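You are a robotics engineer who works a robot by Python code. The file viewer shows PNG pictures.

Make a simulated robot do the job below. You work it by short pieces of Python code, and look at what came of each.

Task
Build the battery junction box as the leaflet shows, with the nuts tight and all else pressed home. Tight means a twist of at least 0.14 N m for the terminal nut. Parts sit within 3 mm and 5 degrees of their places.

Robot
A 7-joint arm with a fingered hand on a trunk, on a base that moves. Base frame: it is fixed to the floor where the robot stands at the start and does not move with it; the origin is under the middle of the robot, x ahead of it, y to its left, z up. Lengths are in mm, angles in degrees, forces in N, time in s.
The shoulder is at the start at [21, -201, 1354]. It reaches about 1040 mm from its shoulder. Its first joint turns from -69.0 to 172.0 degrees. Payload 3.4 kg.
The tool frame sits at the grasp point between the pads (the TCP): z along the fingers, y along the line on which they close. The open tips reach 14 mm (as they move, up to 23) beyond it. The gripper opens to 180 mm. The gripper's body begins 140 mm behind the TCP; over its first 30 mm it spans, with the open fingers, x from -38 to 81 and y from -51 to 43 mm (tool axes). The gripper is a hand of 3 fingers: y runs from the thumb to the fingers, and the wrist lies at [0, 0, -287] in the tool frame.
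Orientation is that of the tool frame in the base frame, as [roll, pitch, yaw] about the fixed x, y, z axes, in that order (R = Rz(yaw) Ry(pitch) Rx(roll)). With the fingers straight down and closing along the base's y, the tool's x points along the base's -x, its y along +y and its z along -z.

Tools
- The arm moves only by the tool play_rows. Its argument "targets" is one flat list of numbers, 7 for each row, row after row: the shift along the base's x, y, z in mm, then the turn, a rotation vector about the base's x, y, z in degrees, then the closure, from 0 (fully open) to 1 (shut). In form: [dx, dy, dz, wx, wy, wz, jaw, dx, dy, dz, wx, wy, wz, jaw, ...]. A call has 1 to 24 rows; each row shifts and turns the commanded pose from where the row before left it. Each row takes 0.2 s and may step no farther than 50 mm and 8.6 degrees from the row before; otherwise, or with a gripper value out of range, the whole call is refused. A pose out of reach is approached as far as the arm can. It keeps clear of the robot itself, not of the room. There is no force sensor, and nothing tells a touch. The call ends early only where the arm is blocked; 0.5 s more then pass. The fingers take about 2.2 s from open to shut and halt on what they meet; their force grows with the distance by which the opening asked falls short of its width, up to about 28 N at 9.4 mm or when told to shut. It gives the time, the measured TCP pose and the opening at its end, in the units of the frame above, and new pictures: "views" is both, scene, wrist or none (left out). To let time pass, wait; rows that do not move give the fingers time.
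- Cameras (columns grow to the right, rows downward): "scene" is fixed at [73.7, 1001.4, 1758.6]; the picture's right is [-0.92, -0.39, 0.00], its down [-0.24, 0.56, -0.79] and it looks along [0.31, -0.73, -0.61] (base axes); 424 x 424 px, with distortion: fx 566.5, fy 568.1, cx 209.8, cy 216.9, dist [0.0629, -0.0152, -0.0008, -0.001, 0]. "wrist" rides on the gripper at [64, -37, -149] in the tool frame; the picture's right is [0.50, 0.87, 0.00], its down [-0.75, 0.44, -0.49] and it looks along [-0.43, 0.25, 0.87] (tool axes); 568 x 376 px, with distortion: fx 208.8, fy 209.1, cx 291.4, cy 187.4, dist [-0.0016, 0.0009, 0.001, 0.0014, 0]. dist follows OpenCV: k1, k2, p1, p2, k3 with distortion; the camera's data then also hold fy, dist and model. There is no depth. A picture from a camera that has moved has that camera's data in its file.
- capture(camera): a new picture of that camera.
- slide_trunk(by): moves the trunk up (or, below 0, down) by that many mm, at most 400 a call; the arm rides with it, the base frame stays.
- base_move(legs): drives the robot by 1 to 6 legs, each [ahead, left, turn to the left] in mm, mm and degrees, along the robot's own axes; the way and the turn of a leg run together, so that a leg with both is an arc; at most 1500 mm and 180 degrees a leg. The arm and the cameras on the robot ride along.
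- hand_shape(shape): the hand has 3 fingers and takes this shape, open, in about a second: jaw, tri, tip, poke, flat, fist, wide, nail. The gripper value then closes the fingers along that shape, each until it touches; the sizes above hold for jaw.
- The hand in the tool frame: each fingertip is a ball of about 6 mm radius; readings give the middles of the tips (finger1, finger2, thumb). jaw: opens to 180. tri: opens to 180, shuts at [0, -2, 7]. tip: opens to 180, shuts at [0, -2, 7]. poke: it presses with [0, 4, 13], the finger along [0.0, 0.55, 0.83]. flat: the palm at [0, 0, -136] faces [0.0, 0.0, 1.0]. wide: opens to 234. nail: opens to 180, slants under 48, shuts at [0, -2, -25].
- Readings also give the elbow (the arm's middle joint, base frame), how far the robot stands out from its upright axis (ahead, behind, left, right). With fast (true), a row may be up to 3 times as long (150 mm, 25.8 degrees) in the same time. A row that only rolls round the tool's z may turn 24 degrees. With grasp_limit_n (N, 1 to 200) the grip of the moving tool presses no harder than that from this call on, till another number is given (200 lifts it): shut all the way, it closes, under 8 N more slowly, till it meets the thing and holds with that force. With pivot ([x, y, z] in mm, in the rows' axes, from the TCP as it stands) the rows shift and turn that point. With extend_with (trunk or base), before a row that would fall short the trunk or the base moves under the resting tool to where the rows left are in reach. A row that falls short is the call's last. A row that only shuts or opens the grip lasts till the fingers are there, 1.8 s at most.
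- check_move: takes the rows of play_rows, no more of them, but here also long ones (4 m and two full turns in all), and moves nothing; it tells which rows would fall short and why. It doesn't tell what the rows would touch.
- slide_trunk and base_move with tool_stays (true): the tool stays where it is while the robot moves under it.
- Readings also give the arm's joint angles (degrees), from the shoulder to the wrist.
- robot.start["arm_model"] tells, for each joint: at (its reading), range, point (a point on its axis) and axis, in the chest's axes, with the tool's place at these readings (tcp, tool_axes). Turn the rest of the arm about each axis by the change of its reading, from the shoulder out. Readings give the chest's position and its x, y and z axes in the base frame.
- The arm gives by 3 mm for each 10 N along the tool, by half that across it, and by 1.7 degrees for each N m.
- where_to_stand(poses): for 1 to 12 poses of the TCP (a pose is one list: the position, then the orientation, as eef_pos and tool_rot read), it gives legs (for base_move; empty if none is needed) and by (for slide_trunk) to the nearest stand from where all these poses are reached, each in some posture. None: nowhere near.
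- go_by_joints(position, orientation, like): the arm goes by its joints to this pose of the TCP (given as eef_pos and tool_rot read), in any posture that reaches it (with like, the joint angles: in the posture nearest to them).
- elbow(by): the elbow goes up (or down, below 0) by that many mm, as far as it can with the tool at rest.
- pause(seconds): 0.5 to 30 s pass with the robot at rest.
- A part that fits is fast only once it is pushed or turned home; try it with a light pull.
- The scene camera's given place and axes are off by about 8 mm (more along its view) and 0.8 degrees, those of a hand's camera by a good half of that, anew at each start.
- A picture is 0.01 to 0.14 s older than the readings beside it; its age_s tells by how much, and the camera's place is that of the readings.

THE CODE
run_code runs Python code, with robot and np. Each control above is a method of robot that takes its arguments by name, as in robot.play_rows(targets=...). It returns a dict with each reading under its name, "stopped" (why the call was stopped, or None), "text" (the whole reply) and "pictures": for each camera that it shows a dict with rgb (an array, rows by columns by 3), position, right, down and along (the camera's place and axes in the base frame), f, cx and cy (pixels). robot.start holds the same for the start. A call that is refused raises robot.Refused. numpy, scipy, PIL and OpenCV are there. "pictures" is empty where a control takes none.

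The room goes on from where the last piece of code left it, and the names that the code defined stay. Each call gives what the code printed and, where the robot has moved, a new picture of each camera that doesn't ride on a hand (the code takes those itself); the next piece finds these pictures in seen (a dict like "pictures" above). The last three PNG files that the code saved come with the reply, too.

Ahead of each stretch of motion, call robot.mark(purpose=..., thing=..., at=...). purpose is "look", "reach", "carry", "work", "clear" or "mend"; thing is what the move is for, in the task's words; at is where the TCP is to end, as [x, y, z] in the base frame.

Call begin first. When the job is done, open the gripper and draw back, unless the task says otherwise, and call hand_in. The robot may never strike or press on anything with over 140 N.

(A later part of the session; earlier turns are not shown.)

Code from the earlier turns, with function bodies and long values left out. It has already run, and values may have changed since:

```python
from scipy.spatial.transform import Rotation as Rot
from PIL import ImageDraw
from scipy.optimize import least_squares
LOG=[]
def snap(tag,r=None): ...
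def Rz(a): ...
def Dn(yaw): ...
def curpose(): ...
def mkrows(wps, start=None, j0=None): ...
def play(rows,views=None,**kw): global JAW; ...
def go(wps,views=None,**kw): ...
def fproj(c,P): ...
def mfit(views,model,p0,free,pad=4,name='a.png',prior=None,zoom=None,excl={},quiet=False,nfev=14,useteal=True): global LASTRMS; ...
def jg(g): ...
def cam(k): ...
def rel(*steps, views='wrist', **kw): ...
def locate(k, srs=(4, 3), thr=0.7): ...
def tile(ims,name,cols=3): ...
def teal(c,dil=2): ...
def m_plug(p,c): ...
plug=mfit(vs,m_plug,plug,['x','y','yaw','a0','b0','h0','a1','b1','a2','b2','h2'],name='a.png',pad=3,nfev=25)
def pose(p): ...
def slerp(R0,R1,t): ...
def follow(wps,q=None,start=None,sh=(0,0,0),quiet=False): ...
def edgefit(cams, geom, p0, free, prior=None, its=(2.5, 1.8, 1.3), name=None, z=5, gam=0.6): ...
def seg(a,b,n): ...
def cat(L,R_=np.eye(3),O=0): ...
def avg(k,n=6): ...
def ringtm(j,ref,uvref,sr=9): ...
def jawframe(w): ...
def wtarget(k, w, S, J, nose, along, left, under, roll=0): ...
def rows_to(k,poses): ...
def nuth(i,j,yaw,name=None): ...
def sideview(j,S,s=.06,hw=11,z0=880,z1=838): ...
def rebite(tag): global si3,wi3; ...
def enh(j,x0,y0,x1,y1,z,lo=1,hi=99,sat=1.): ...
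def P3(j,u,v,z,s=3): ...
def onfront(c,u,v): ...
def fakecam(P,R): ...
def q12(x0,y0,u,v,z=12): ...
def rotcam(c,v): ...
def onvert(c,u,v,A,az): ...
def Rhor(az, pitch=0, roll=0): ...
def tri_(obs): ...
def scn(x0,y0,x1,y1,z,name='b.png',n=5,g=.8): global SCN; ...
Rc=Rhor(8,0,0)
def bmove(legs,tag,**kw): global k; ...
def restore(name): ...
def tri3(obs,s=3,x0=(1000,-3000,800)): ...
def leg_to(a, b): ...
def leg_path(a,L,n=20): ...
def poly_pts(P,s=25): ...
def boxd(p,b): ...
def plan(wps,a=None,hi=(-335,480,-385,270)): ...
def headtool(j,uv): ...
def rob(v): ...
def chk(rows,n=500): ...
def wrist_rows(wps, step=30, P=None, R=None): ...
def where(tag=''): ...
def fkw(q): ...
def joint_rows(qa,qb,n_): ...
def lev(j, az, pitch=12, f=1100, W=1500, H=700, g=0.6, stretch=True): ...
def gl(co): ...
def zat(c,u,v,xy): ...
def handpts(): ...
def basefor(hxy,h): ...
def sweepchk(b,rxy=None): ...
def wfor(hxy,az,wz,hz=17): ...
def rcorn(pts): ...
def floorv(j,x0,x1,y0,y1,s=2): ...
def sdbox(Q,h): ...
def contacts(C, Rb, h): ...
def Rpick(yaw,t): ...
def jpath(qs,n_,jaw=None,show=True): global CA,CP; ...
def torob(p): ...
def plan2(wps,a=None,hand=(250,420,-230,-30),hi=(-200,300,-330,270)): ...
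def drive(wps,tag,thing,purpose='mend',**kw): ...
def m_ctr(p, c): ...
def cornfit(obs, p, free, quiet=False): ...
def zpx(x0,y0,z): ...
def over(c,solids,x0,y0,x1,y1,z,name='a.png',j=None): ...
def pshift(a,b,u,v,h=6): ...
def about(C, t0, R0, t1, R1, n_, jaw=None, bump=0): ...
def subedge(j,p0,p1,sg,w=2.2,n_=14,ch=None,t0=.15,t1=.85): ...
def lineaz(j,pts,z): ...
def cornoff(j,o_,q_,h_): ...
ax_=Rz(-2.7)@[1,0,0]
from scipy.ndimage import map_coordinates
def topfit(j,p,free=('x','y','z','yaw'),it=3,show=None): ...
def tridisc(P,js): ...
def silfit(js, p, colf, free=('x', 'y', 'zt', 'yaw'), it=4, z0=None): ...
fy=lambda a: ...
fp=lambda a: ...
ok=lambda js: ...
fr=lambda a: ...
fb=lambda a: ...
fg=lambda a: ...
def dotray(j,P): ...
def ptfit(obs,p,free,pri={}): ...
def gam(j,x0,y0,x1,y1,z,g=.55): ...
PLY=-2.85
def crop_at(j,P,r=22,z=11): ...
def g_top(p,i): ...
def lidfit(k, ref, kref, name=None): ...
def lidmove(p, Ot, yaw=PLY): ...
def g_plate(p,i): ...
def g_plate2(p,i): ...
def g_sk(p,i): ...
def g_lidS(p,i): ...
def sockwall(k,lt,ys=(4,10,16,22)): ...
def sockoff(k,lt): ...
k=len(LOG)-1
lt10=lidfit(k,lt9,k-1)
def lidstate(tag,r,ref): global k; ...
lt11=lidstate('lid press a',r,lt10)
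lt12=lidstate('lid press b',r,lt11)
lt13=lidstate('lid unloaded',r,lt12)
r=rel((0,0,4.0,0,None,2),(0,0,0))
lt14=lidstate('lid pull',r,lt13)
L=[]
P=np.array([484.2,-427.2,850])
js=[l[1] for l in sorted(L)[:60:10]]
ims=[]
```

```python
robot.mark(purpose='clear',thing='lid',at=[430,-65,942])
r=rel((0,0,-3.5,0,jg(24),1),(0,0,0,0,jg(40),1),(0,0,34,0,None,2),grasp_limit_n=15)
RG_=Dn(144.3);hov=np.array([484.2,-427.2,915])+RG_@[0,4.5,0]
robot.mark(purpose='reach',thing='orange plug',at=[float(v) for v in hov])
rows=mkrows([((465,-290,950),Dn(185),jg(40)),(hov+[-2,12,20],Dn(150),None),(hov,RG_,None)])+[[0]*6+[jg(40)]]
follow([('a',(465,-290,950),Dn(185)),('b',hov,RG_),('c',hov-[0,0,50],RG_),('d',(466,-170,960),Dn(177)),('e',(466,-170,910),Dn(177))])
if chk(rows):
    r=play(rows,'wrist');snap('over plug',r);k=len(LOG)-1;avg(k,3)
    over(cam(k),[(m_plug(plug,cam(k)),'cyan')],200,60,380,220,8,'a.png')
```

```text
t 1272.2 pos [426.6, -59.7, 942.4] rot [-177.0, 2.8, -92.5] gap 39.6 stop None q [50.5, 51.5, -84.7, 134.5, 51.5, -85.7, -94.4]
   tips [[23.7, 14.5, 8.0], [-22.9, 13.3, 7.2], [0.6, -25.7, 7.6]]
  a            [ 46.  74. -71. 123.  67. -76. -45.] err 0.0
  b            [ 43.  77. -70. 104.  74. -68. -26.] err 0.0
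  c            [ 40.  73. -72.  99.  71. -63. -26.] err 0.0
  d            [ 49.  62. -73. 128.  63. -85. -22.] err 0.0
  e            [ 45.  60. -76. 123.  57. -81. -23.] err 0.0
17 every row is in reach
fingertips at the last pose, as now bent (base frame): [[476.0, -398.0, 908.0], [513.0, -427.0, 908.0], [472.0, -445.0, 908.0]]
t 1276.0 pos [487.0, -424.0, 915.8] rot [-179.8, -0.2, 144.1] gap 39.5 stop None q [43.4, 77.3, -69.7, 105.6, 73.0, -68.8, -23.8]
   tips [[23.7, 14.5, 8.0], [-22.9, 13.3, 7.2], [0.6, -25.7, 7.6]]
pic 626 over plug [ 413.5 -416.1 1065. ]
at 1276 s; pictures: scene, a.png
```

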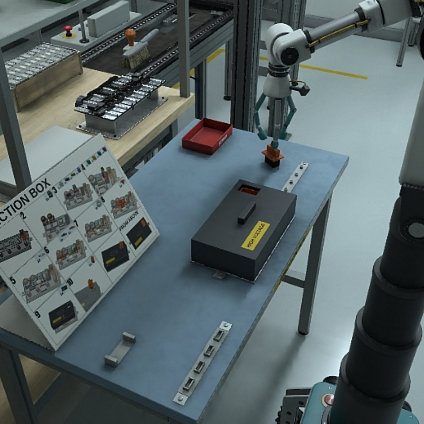

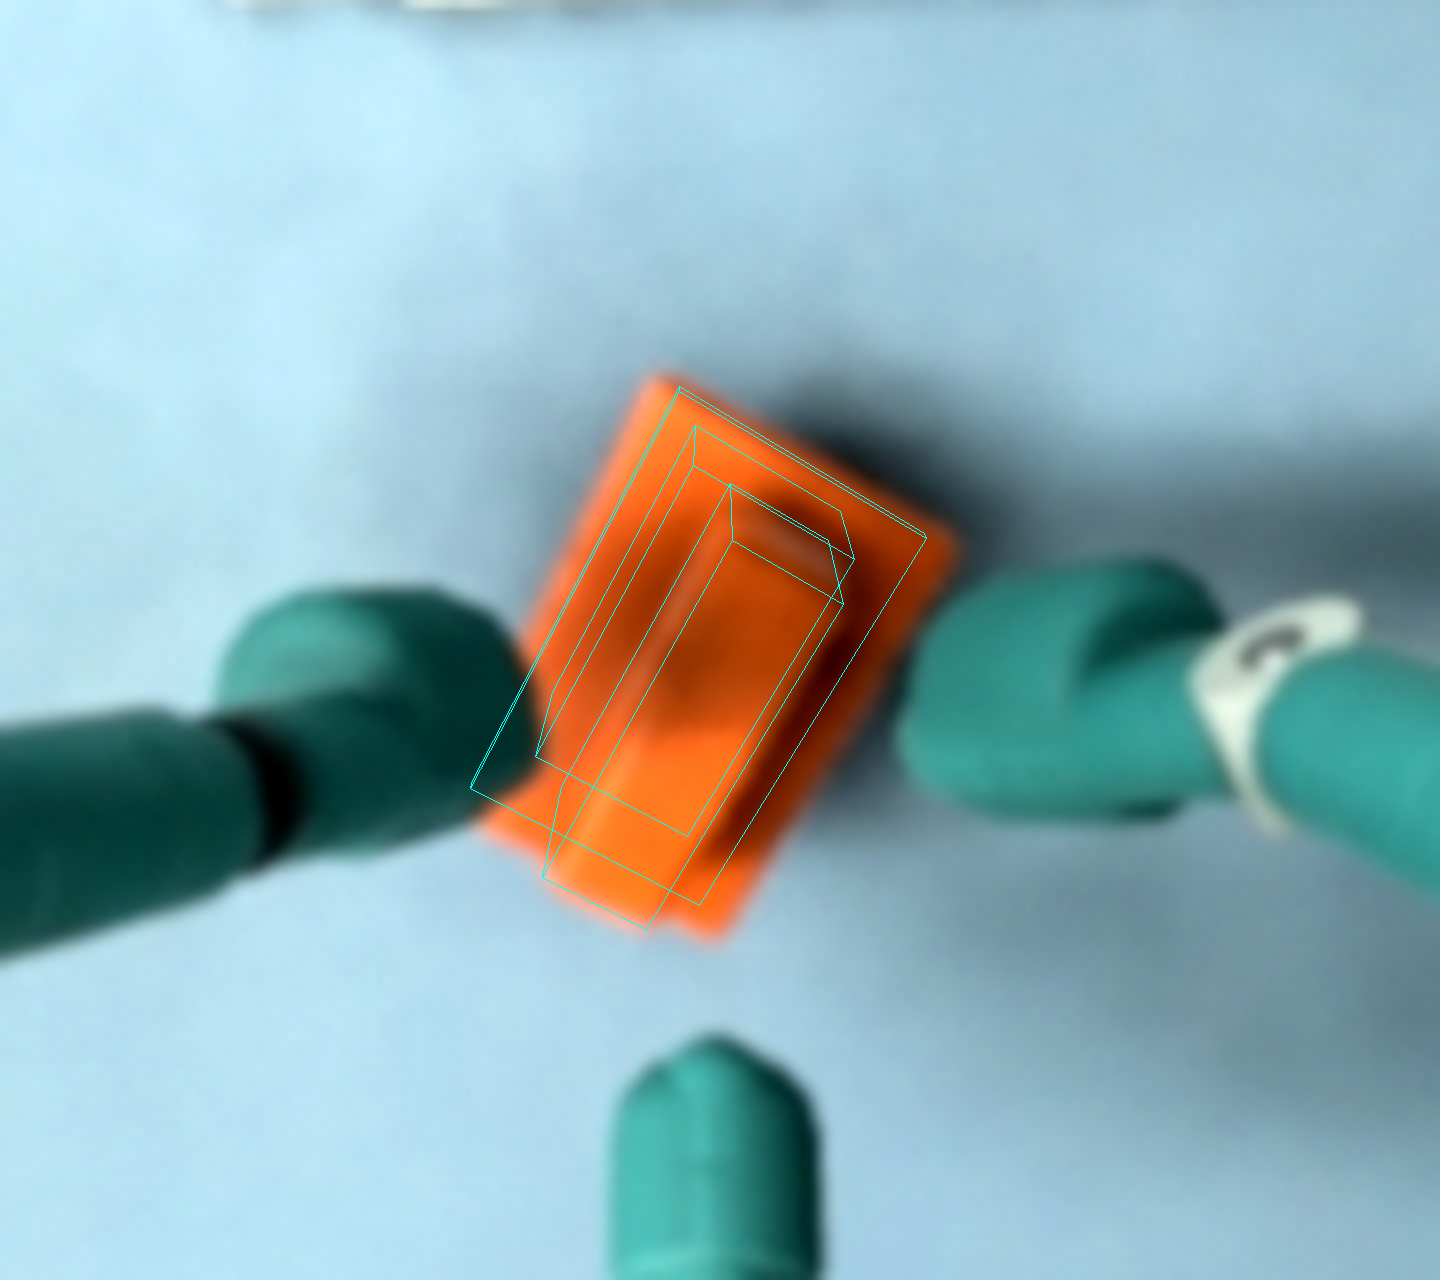

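```python
locate(k,(6,3))
print(L)
V=[cam(j) for j in (626,601,40,3,510)]
pg1=mfit(V,m_plug,dict(plug,a1=64,b1=42,b2=16,x=484.8,y=-426.5,h0=29,h2=27),['x','y','yaw','a0','b0','h0','a1','b1','a2','b2','h2','t'],name='a.png',nfev=25)
```

```text
no features
[(289, 40, [-162, -93, 222]), (320, 95, [-130, 245, 161]), (237, 601, [101, 40, 212]), (211, 602, [106, 38, 179]), (209, 603, [106, 38, 177])]
x=484.43(0.04) y=-427.29(0.04) yaw=-34.84(0.09) a0=44.89(0.34) b0=21.09(0.21) h0=30.98(0.08) a1=61.33(0.13) b1=39.53(0.10) a2=45.27(0.13) b2=14.68(0.07) h2=28.38(0.10) t=-0.05(0.01) rms 16.90
at 1276 s; pictures: a.png
```

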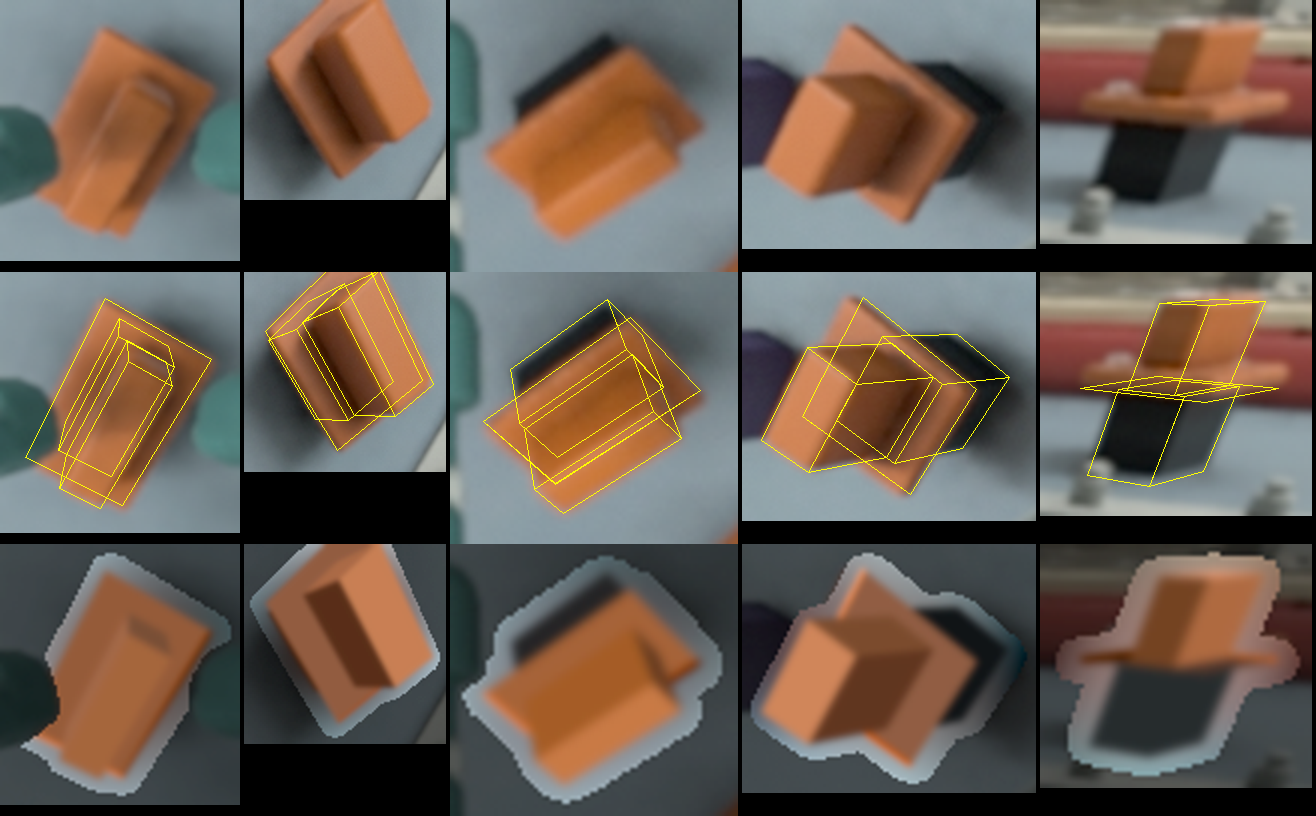

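```python
pg2=dict(pg1,h0=30,t=5,h2=25,a1=60,b1=40,a0=44,b0=24,a2=44,b2=15)
q510=mfit([cam(510)],m_plug,dict(pg2,z=821),['x','y','z','h0','t','h2'],name='a.png',prior=dict(x=(484.4,1.)),zoom=8)
pg3=mfit([cam(j) for j in (626,601,602,40,3)],m_plug,dict(pg2,h0=q510['h0'],t=q510['t'],h2=q510['h2']),['x','y','yaw','a1','b1','a2','b2','h2','h0'],name=None)
def g_fl(p,i):
    R_,O=pose(p);a,b=p['a1']/2,p['b1']/2;z0=p['h0']+1;z1=p['h0']+p['t']-.5;ha,hb,hz=p['a2']/2,p['b2']/2,p['h0']+p['t']+p['h2']-.5
    L=[seg((-a,-b+3,z0),(-a,b-3,z0),16),seg((-a+3,-b,z0),(a-3,-b,z0),24),seg((-a+3,b,z1),(a-3,b,z1),24),seg((a,-b+3,z1),(a,-b+9,z1),4),seg((a,b-6,z1),(a,b-2.5,z1),3)]
    return cat(L,R_,O)
pg4=edgefit([cam(626)],g_fl,pg3,['x','y','yaw','a1','b1'],name='b.png',z=12)
```

```text
x=500.06(3.04) y=-430.72(0.84) z=818.89(0.60) h0=31.00(0.35) t=5.76(0.29) h2=23.25(0.34) rms 20.90
x=484.61(0.03) y=-427.33(0.03) yaw=-34.64(0.07) a1=57.36(0.09) b1=38.29(0.11) a2=45.28(0.11) b2=13.99(0.04) h2=24.98(0.10) h0=28.52(0.09) rms 17.00
x=484.79(0.12) y=-427.13(0.11) yaw=-34.74(0.35) a1=61.65(0.27) b1=42.01(0.25) med 0.08
at 1276 s; pictures: a.png, b.png
```

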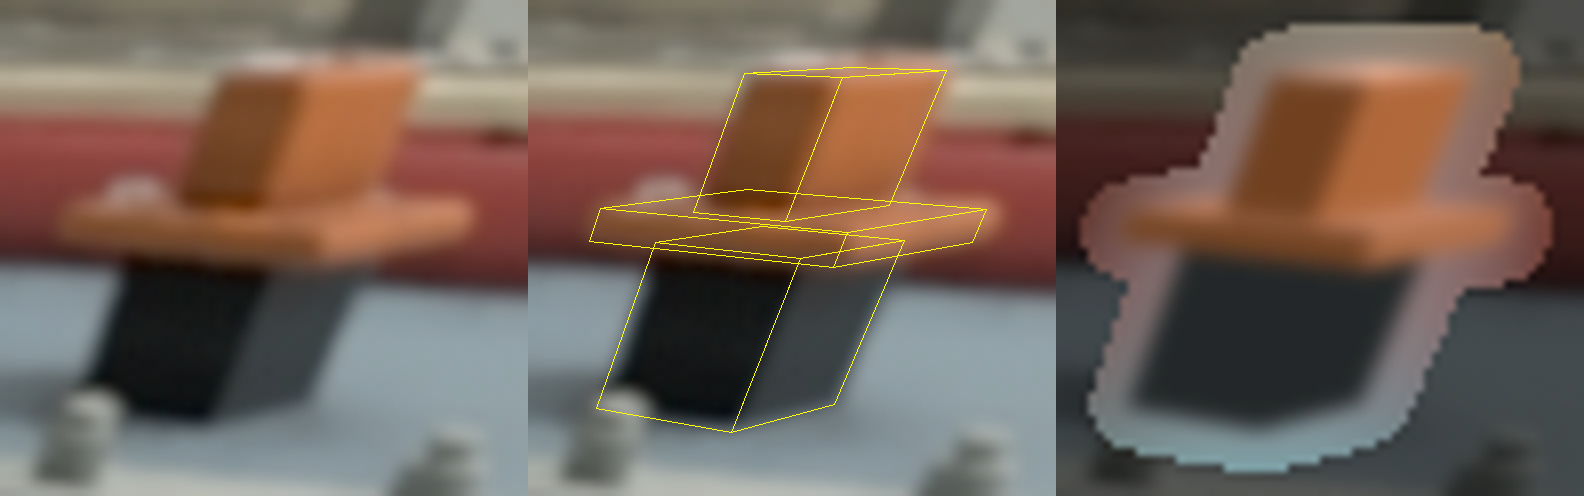

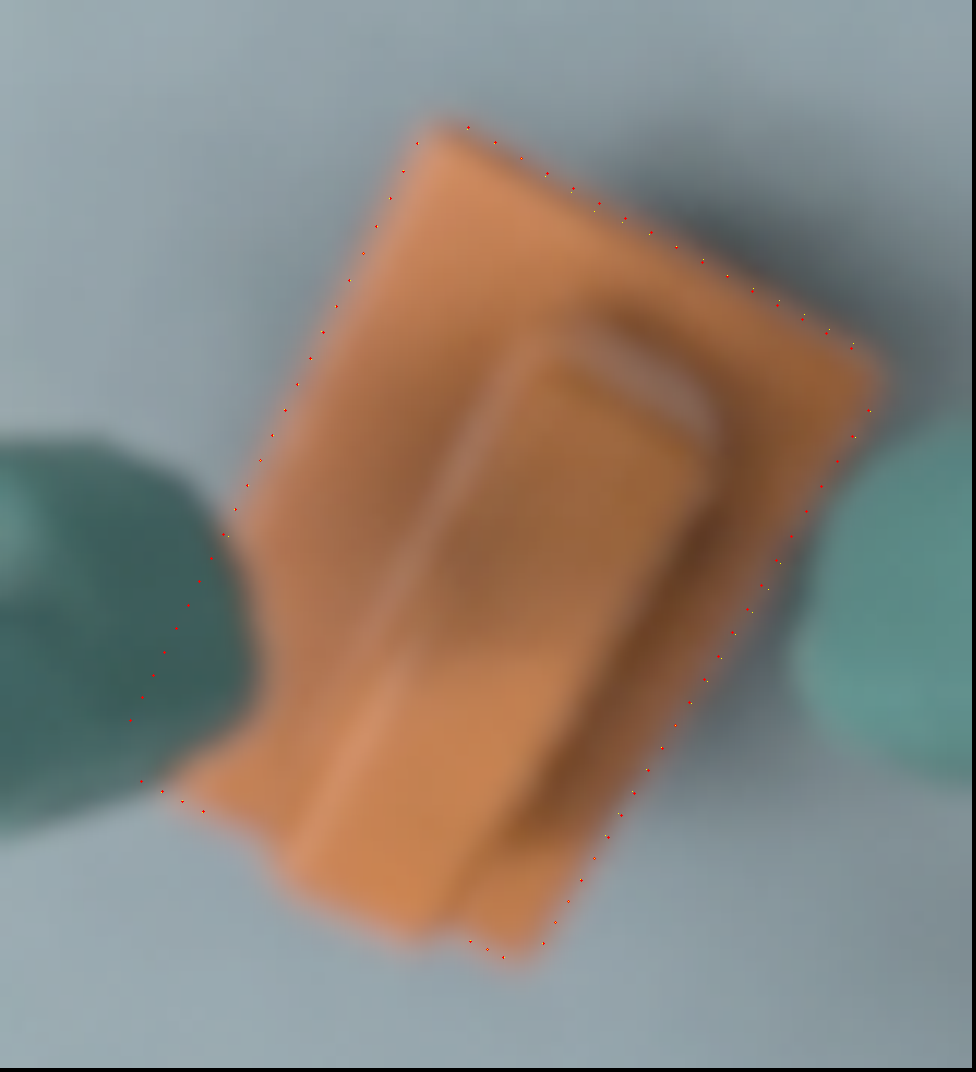

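```python
pg5=dict(pg4,h0=30,t=6,h2=24,a2=45,b2=16,a0=44,b0=24,rx=0,ry=0)
pg5=edgefit([cam(626)],g_fl,pg5,['x','y','yaw','a1','b1'])
RG_=Dn(180+pg5['yaw']);tg=np.array([pg5['x'],pg5['y'],871.5])+RG_@[0,4.7,0]
robot.mark(purpose='reach',thing='orange plug',at=[float(v) for v in tg])
r=go([(tg+[0,0,25],RG_,jg(38)),(tg,RG_,None,13),(tg,RG_,None)],'wrist');snap('round plug handle',r);k=len(LOG)-1;avg(k,3)
pg6=edgefit([cam(k)],g_fl,pg5,['x','y','yaw'],its=(4,2.5,1.5),name='b.png',z=10)
p_,R_=curpose();print('in tool',(R_.T@(np.array([pg6['x'],pg6['y'],855.5])-p_)).round(1))
```

```text
x=484.24(0.12) y=-427.06(0.11) yaw=-34.60(0.38) a1=61.13(0.26) b1=41.57(0.27) med 0.07
t 1277.0 pos [486.6, -422.5, 871.8] rot [179.8, -0.3, 145.5] gap 37.7 stop None q [40.5, 74.1, -71.1, 101.4, 70.6, -64.6, -25.5]
   tips [[23.2, 13.1, 8.4], [-21.6, 12.7, 6.4], [0.6, -25.7, 7.6]]
pic 627 round plug handle [ 412.8 -417.4 1020.9]
x=484.57(0.13) y=-427.90(0.13) yaw=-34.45(0.28) med 0.03
in tool [-1.5 -5.7 16.3]
at 1277 s; pictures: scene, b.png
```

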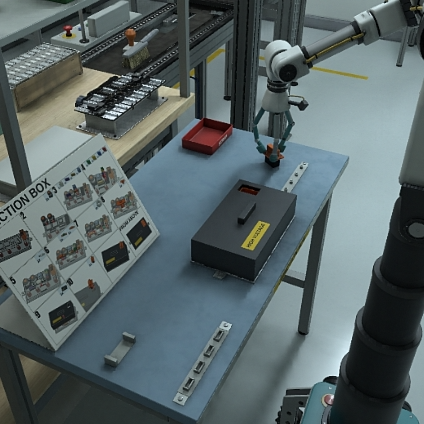

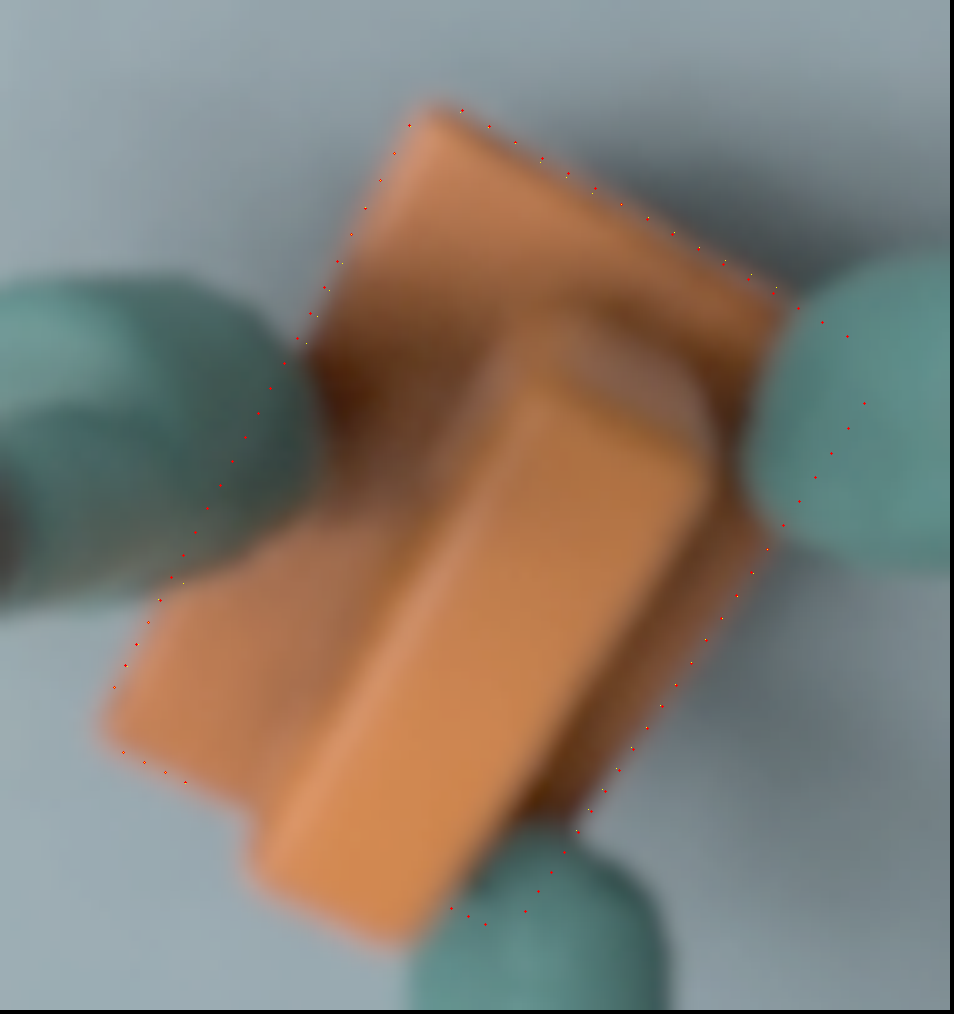

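```python
def g_pl(p,i):
    R_,O=pose(p);a,b=p['a1']/2,p['b1']/2;z0=p['h0']+1;z1=p['h0']+p['t']-.5;ha,hb,hz=p['a2']/2,p['b2']/2,p['h0']+p['t']+p['h2']-.5
    L=[seg((-a,-b+3,z0),(-a,b-3,z0),20),seg((-a+3,-b,z0),(a-3,-b,z0),30),seg((-a+3,b,z1),(a-3,b,z1),24),seg((a,-b+3,z1),(a,-b+12,z1),8),seg((ha,-hb+2,hz),(ha,hb-2,hz),10),seg((ha-7,hb,hz),(ha-2,hb,hz),4)]
    return cat(L,R_,O)
pg7=edgefit([cam(k)],g_pl,pg6,['x','y','yaw','a1','b1','a2','b2'],its=(2.5,1.8,1.3))
def objfit(k,ref,kref,geom,name=None,z=8,pri=None,its=(4,2.5,1.5)):
    a,b=cam(kref),cam(k);T_=Rc(b).T@Rc(a);R_,O=pose(ref);R2=T_@R_;O2=b['position']+T_@(O-a['position'])
    yw=np.degrees(np.arctan2(R2[1,0],R2[0,0]));v=Rot.from_matrix(Rz(-yw)@R2).as_rotvec(degrees=True);g0=dict(ref,x=O2[0],y=O2[1],z=O2[2],yaw=yw+v[2],rx=v[0],ry=v[1])
    return edgefit([b],geom,g0,['x','y','z','yaw','rx','ry'],its=its,name=name,z=z,prior=dict(z=(g0['z'],.7),rx=(g0['rx'],3),ry=(g0['ry'],3)))
d_=R_@[-1.2,-0.7,0]
r=rel((d_[0],d_[1],-0.6,0,jg(28),1),(0,0,0,0,jg(17),1),(0,0,0),(0,0,0),(0,0,0),grasp_limit_n=10);snap('plug gripped',r);k=len(LOG)-1;avg(k,3)
pg8=edgefit([cam(k)],g_pl,pg7,['x','y','yaw','rx','ry'],its=(4,2.5,1.5),name='b.png',z=10)
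```

```text
x=484.56(0.12) y=-427.93(0.10) yaw=-34.39(0.24) a1=61.20(0.25) b1=41.33(0.18) a2=45.34(0.36) b2=14.36(0.48) med 0.07
t 1278.4 pos [487.7, -424.4, 870.3] rot [179.9, -0.2, 145.5] gap 23.6 stop None q [40.5, 73.9, -71.1, 100.9, 70.6, -64.5, -25.7]
   tips [[7.8, 7.4, 4.8], [-8.6, 7.1, 5.2], [0.2, -16.9, 6.4]]
pic 628 plug gripped [ 412.4 -419.1 1020.1]
x=481.76(0.76) y=-429.70(0.68) yaw=-33.49(0.37) rx=-3.52(1.56) ry=1.31(0.65) med 0.01
at 1278 s; pictures: scene, b.png
```

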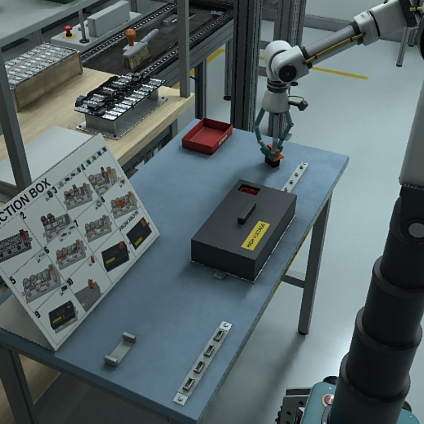

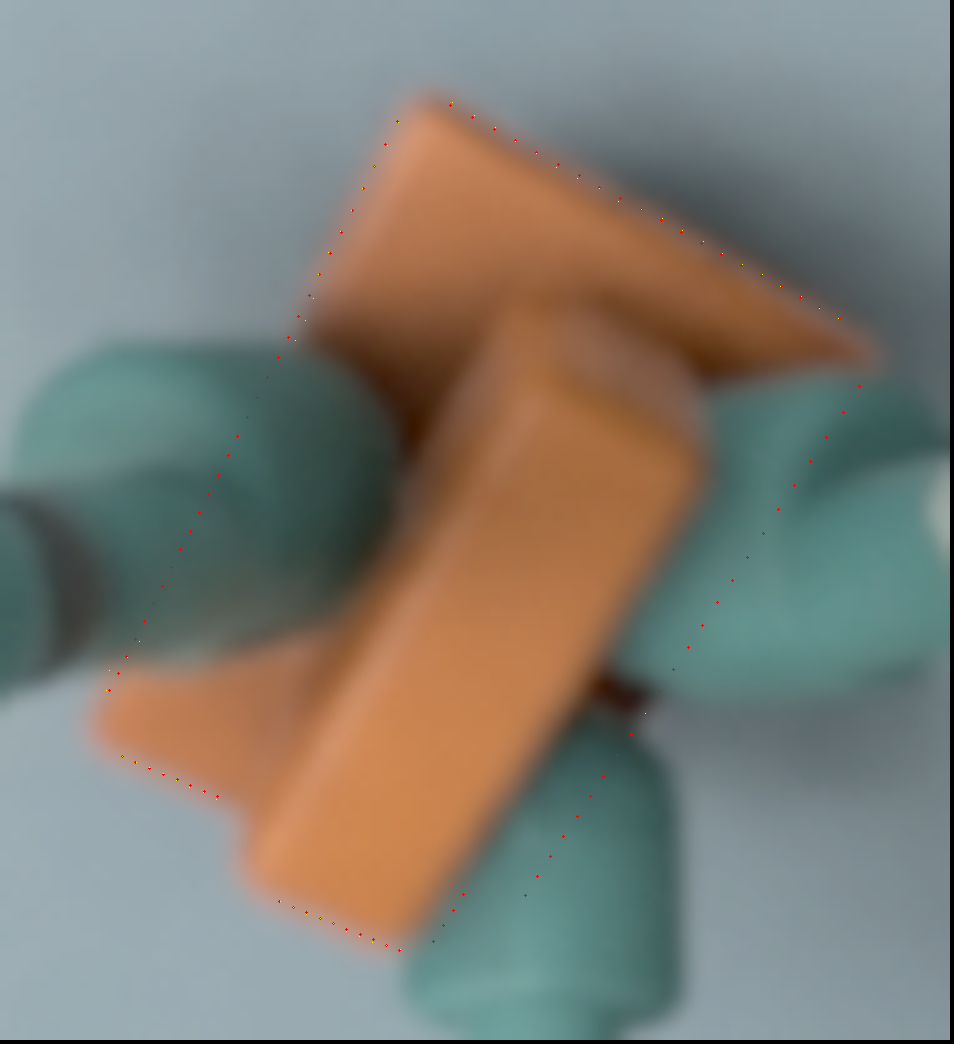

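```python
def orfit(j,p,free,pri=None,its=(4,2.5,1.8),name=None,geom=None):
    c=cam(j);im=c['rgb'].astype('f4');s=(im[...,0]-im[...,1]*.5-im[...,2]*.5);geom=geom or g_pl2
    for rng in its:
        P,T=geom(p);uv=fproj(c,P);t=fproj(c,P+T*.1)-uv;t/=np.linalg.norm(t,axis=1)[:,None];n=np.c_[-t[:,1],t[:,0]];M=[];W=[]
        for a,b in zip(uv,n):
            x=np.arange(-rng,rng+.01,.2);v=map_coordinates(s,(a+x[:,None]*b).T[::-1],order=1)
            if v[:3].mean()<v[-3:].mean(): v=v[::-1];b=-b
            hi,lo=v[:3].mean(),v[-3:].mean();W.append(float(hi-lo>20 and lo<15));M.append(a+b*(-rng-.1+.2*np.clip((v-lo)/(hi-lo+1e-6),0,1).sum()))
        M=np.array(M);W=np.array(W)
        def f(x):
            q=dict(p,**dict(zip(free,x)));return np.r_[((fproj(c,geom(q)[0])-M)*n).sum(1)*W/.2,[(q[a]-v[0])/v[1] for a,v in (pri or {}).items()]]
        r_=least_squares(f,[p[a] for a in free],loss='cauchy');p=dict(p,**dict(zip(free,map(float,r_.x))))
    sd=np.sqrt(np.diag(np.linalg.pinv(r_.jac.T@r_.jac)))*2;print(' '.join('%s=%.2f(%.2f)'%(a,p[a],e) for a,e in zip(free,sd)),'n',int(W.sum()),'of',len(W),'med %.2f'%(np.median(abs(r_.fun[:len(W)][W>0]))*.2))
    if name:
        I=enh(j,235,100,350,220,10);d=ImageDraw.Draw(I)
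        for a,w in zip(fproj(c,geom(p)[0]),W): a=(a-[234.5,99.5])*10;d.ellipse([*(a-2),*(a+2)],fill=(0,0,255) if w else (255,255,255))
        I.save(name)
    return p
def g_pl2(p):
    R_,O=pose(p);a,b=p['a1']/2,p['b1']/2;z0=p['h0']+1;z1=p['h0']+p['t']-.5;ha,hb,hz=p['a2']/2,p['b2']/2,p['h0']+p['t']+p['h2']-.5
    L=[seg((-a,-b+3,z0),(-a,b-6,z0),24),seg((-a+3,-b,z0),(-a+17,-b,z0),14),seg((a-5,-b,z0),(a-2.5,-b,z0),3),seg((a,-b+3,z1),(a,-b+12,z1),10),seg((ha,-hb+2,hz),(ha,hb-2,hz),10),seg((-ha+5,hb,hz),(-5,hb,hz),10),seg((5,hb,hz),(ha-3,hb,hz),12)]
    return cat(L,R_,O)
pg9=orfit(k,dict(pg7,x=484.3,y=-428.6),['x','y','yaw','a1','a2','b2'],name='b.png')
KG=k
SKC=np.array([466.64,-169.98]);p_,R_=curpose();T_=Rz(PLY-pg9['yaw']);tg=np.r_[SKC+[1,0.5],897.5]+T_@(p_-[pg9['x'],pg9['y'],819.5]);R2=T_@R_
robot.mark(purpose='carry',thing='orange plug',at=[float(tg[0]),float(tg[1]),914.])
rows=mkrows([(p_+[0,0,14],None,None,7),(p_+[-1,15,55],None,None),((480,-330,958),slerp(R_,R2,.35),None),(tg+[2,-25,12],R2,None),(tg,R2,None,15),(tg,R2,None)])
if chk(rows):
    r=play(rows,'wrist');snap('plug over hole',r);k=len(LOG)-1;avg(k,4)
    gam(k,0,0,568,376,3,.7).save('a.png')
```

```text
x=483.78(0.08) y=-428.82(0.09) yaw=-33.89(0.18) a1=61.45(0.15) a2=45.56(0.28) b2=14.95(0.23) n 81 of 83 med 0.03
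12 every row is in reach
fingertips at the last pose, as now bent (base frame): [[461.0, -156.0, 944.0], [478.0, -157.0, 944.0], [468.0, -181.0, 943.0]]
t 1281.2 pos [472.1, -165.1, 949.9] rot [179.7, 0.0, 176.5] gap 22.4 stop None q [46.9, 59.3, -72.6, 127.0, 60.8, -86.4, -20.6]
   tips [[5.9, 6.8, 3.5], [-6.0, 6.6, 4.6], [0.2, -16.9, 6.4]]
pic 629 plug over hole [ 403.5 -198.3 1098.8]
at 1281 s; pictures: scene, b.png, a.png
```

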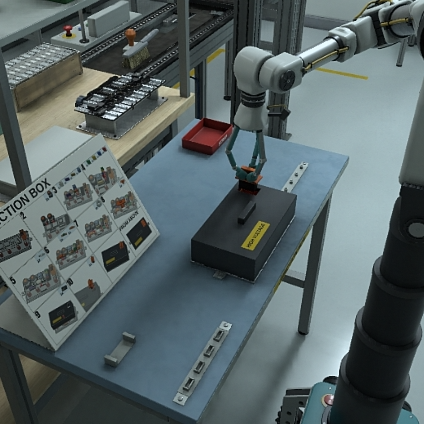

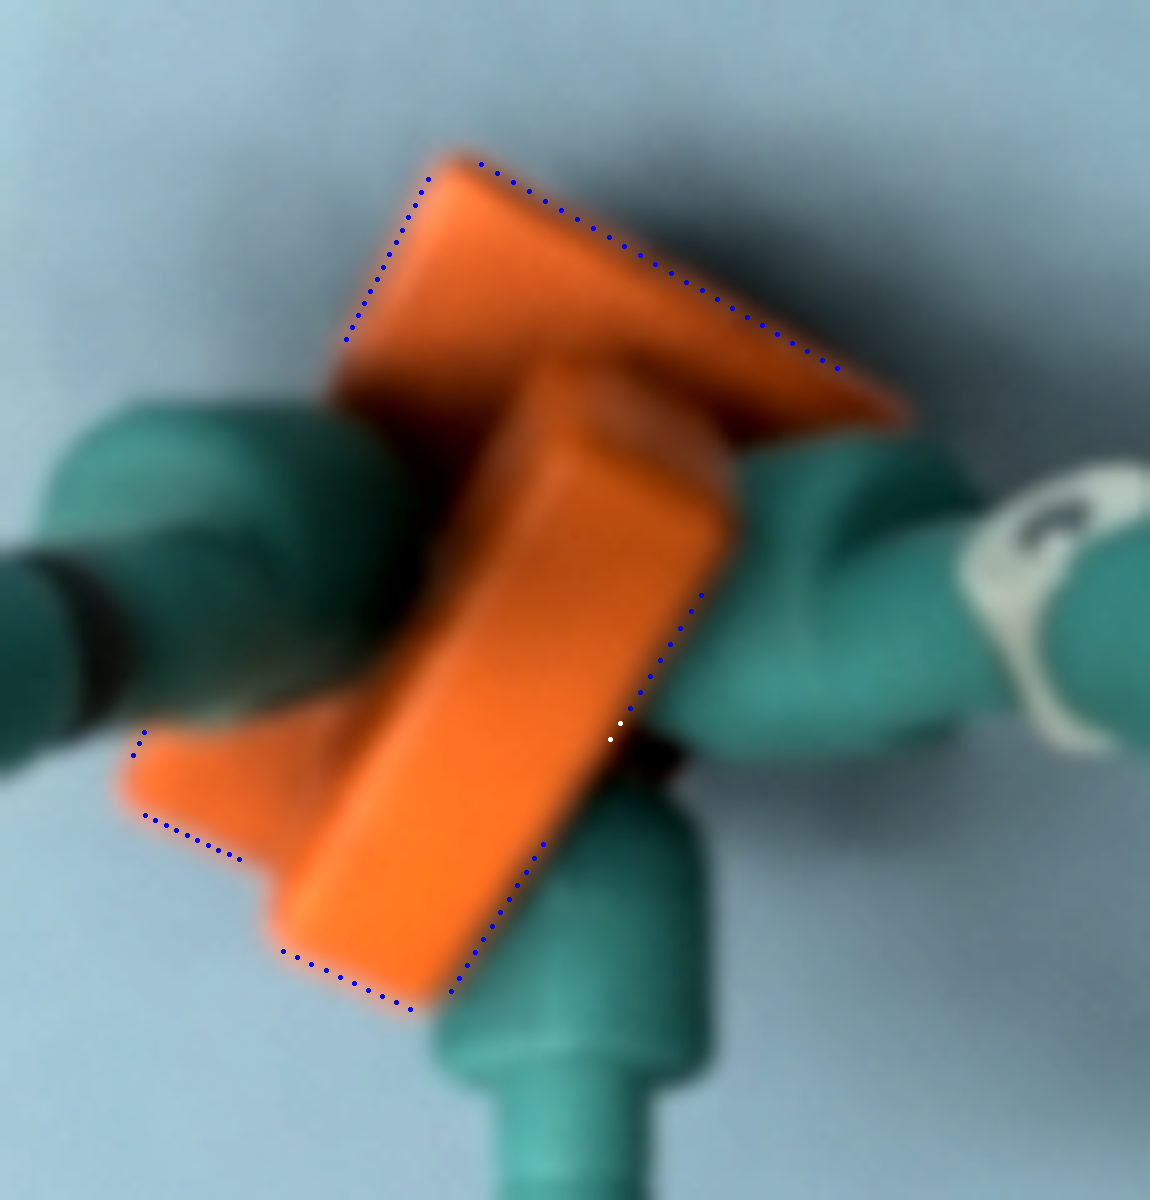

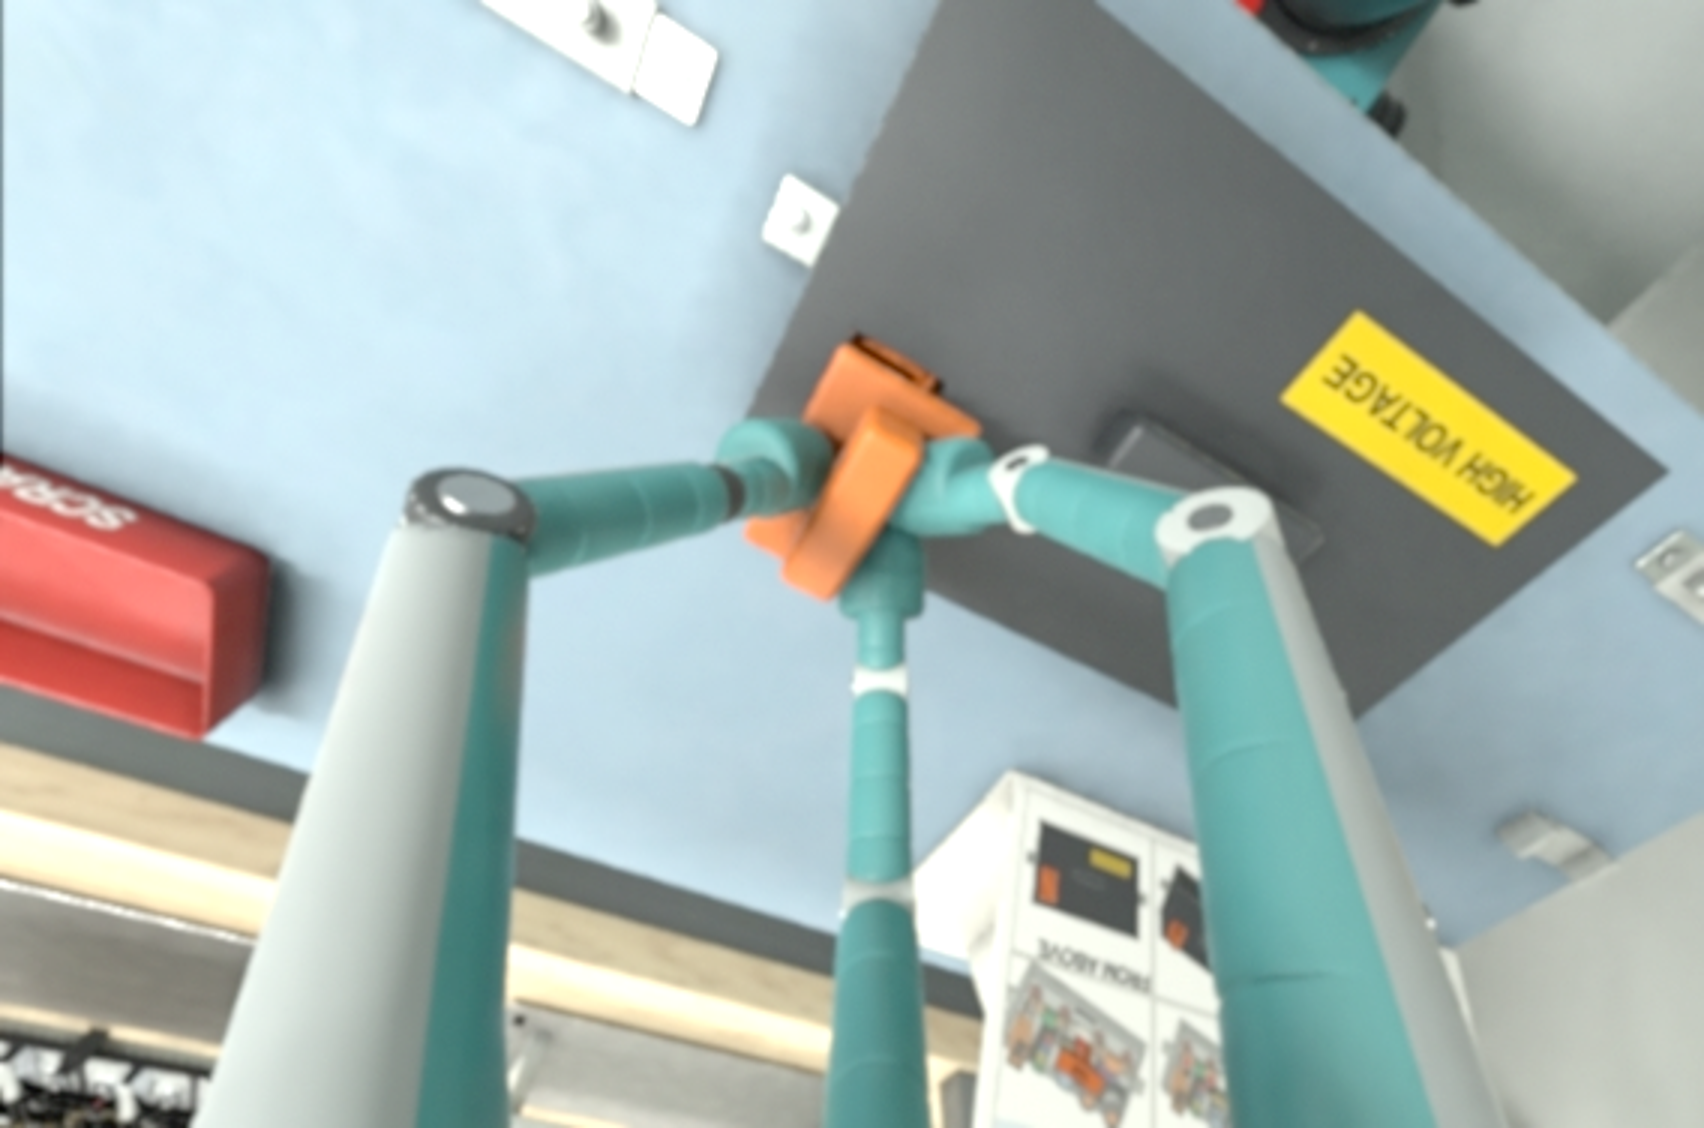

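```python
def g_top2(p,i):
    R_,O=pose(p);a,b,h=p['a']/2,p['b']/2,p['h']
    L=[seg((-a,-b+4,h),(-a,b-4,h),60),seg((a,-60,h),(a,b-4,h),40),seg((-a+4,-b,h),(-20,-b,h),20),seg((20,-b,h),(50,-b,h),10),seg((-a+4,b,h),(a-4,b,h),30)]
    L+=[seg((p['lu0'],p['lv0']+3,h),(p['lu0'],p['lv1']-3,h),24),seg((p['lu1'],p['lv0']+3,h),(p['lu1'],p['lv1']-3,h),24),seg((p['lu0']+3,p['lv0'],h),(p['lu1']-3,p['lv0'],h),10)]
    return cat(L,R_,O)
def carry(ref,kref,k):
    a,b=cam(kref),cam(k);T_=Rc(b).T@Rc(a);R_,O=pose(ref);R2=T_@R_;O2=b['position']+T_@(O-a['position'])
    yw=np.degrees(np.arctan2(R2[1,0],R2[0,0]));v=Rot.from_matrix(Rz(-yw)@R2).as_rotvec(degrees=True);return dict(ref,x=O2[0],y=O2[1],z=O2[2],yaw=yw+v[2],rx=v[0],ry=v[1])
def plugstate(k,ref,kref,name='b.png'):
    global LQ
    LQ=edgefit([cam(k)],g_top2,dict(lt14,x=433,y=-59.3,z=826,rx=0,ry=0),['x','y','z','yaw','rx','ry'],its=(4,2.5,1.5),prior=dict(rx=(0,.15),ry=(0,.15)))
    g0=carry(ref,kref,k);q=orfit(k,g0,['x','y','z','yaw','rx','ry'],pri=dict(z=(g0['z'],.6),rx=(g0['rx'],3),ry=(g0['ry'],3)),its=(3,2,1.6),name=name)
    Rl,Ol=pose(LQ);Rp,Op=pose(q)
    for nm,h in (('bottom',0),('flange',30)): print('  ',nm,'from socket axis, lid top',(Rl.T@(Op+Rp@[0,0,h]-Ol)-[40,-108.3,67.6]).round(1))
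    print('   turn',Rot.from_matrix(Rl.T@Rp).as_rotvec(degrees=True).round(1));return q
pgA=plugstate(k,pg9,KG)
```

```text
x=432.57(0.12) y=-59.32(0.12) z=825.55(0.13) yaw=-2.75(0.04) rx=0.11(0.07) ry=0.21(0.14) med 0.11
x=470.19(0.44) y=-168.54(0.29) z=898.81(0.90) yaw=-3.03(0.21) rx=2.37(0.47) ry=0.18(0.43) n 55 of 83 med 0.02
   bottom from socket axis, lid top [2.5 1.2 6. ]
   flange from socket axis, lid top [ 2.5 -0.  36. ]
   turn [ 2.3 -0.  -0.3]
at 1281 s; pictures: b.png
```

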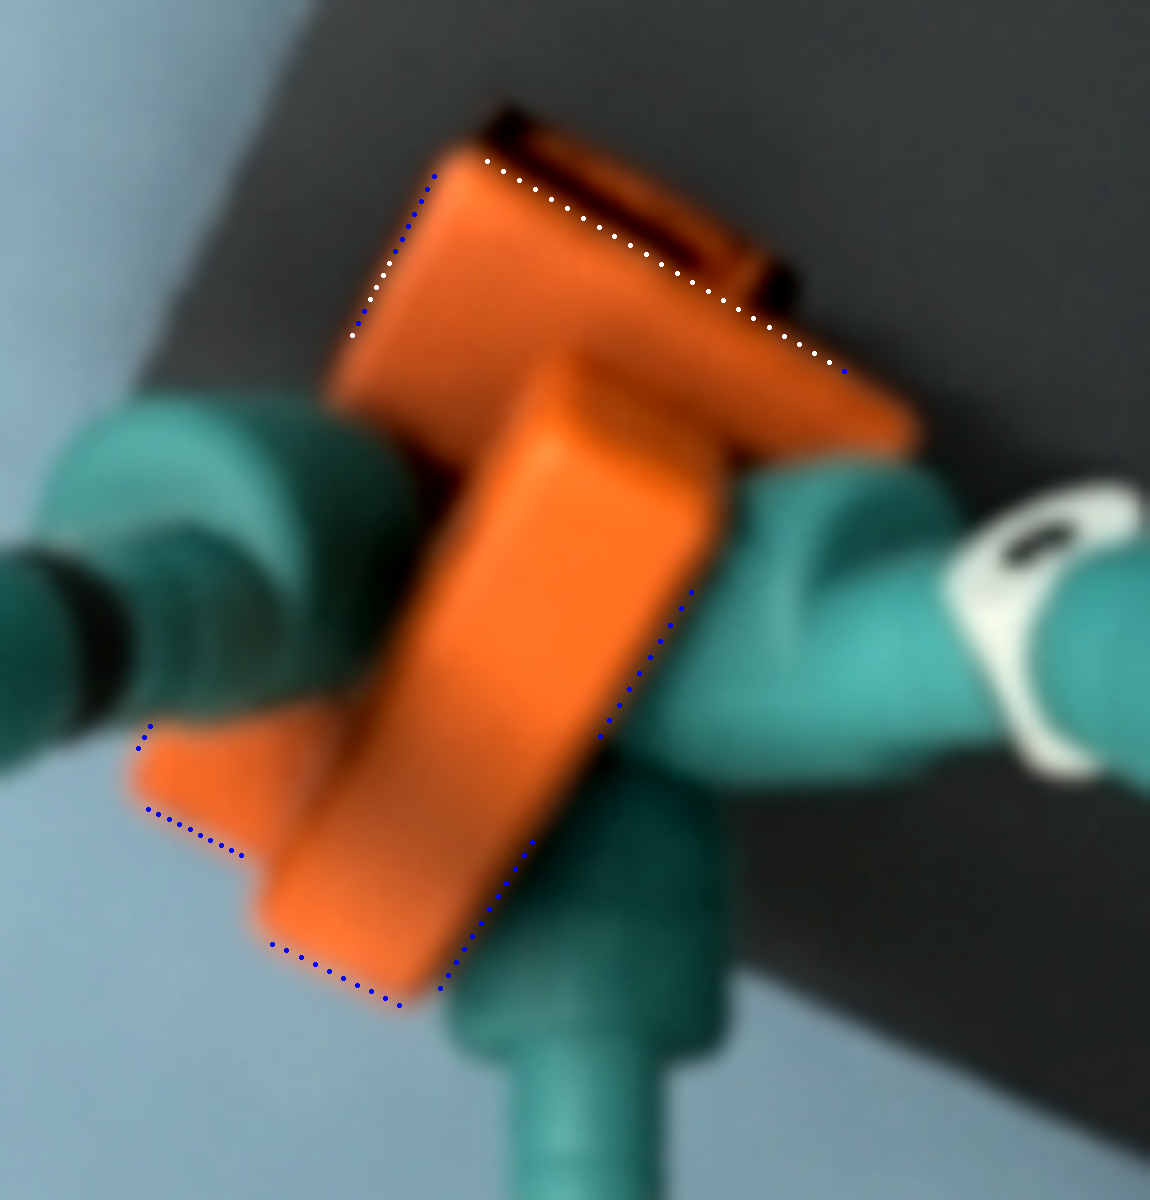

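```python
r=rel((-2.6,0.6,-4,-ax_*1.8+np.array([0,0,.3]),None,1),(0,0,-7.5,0,None,2),(0,0,0));snap('plug at socket',r);k=len(LOG)-1;avg(k,4)
pgB=plugstate(k,pgA,k-1)
```

```text
t 1282.5 pos [464.4, -164.0, 939.0] rot [-178.4, 0.1, 176.9] gap 22.3 stop None q [46.1, 58.0, -74.0, 126.6, 58.2, -87.3, -19.8]
   tips [[5.9, 6.8, 3.5], [-6.0, 6.6, 4.6], [0.2, -16.9, 6.4]]
pic 630 plug at socket [ 399.8 -192.6 1088.8]
x=432.79(0.11) y=-59.13(0.09) z=826.39(0.12) yaw=-2.73(0.03) rx=0.16(0.07) ry=0.20(0.13) med 0.11
x=466.38(0.57) y=-168.13(0.37) z=888.08(1.16) yaw=-2.69(0.22) rx=1.09(0.57) ry=0.07(0.46) n 50 of 83 med 0.01
   bottom from socket axis, lid top [-1.5  1.2 -5.5]
   flange from socket axis, lid top [-1.6  0.7 24.5]
   turn [ 0.9 -0.1  0. ]
at 1282 s; pictures: scene, b.png
```

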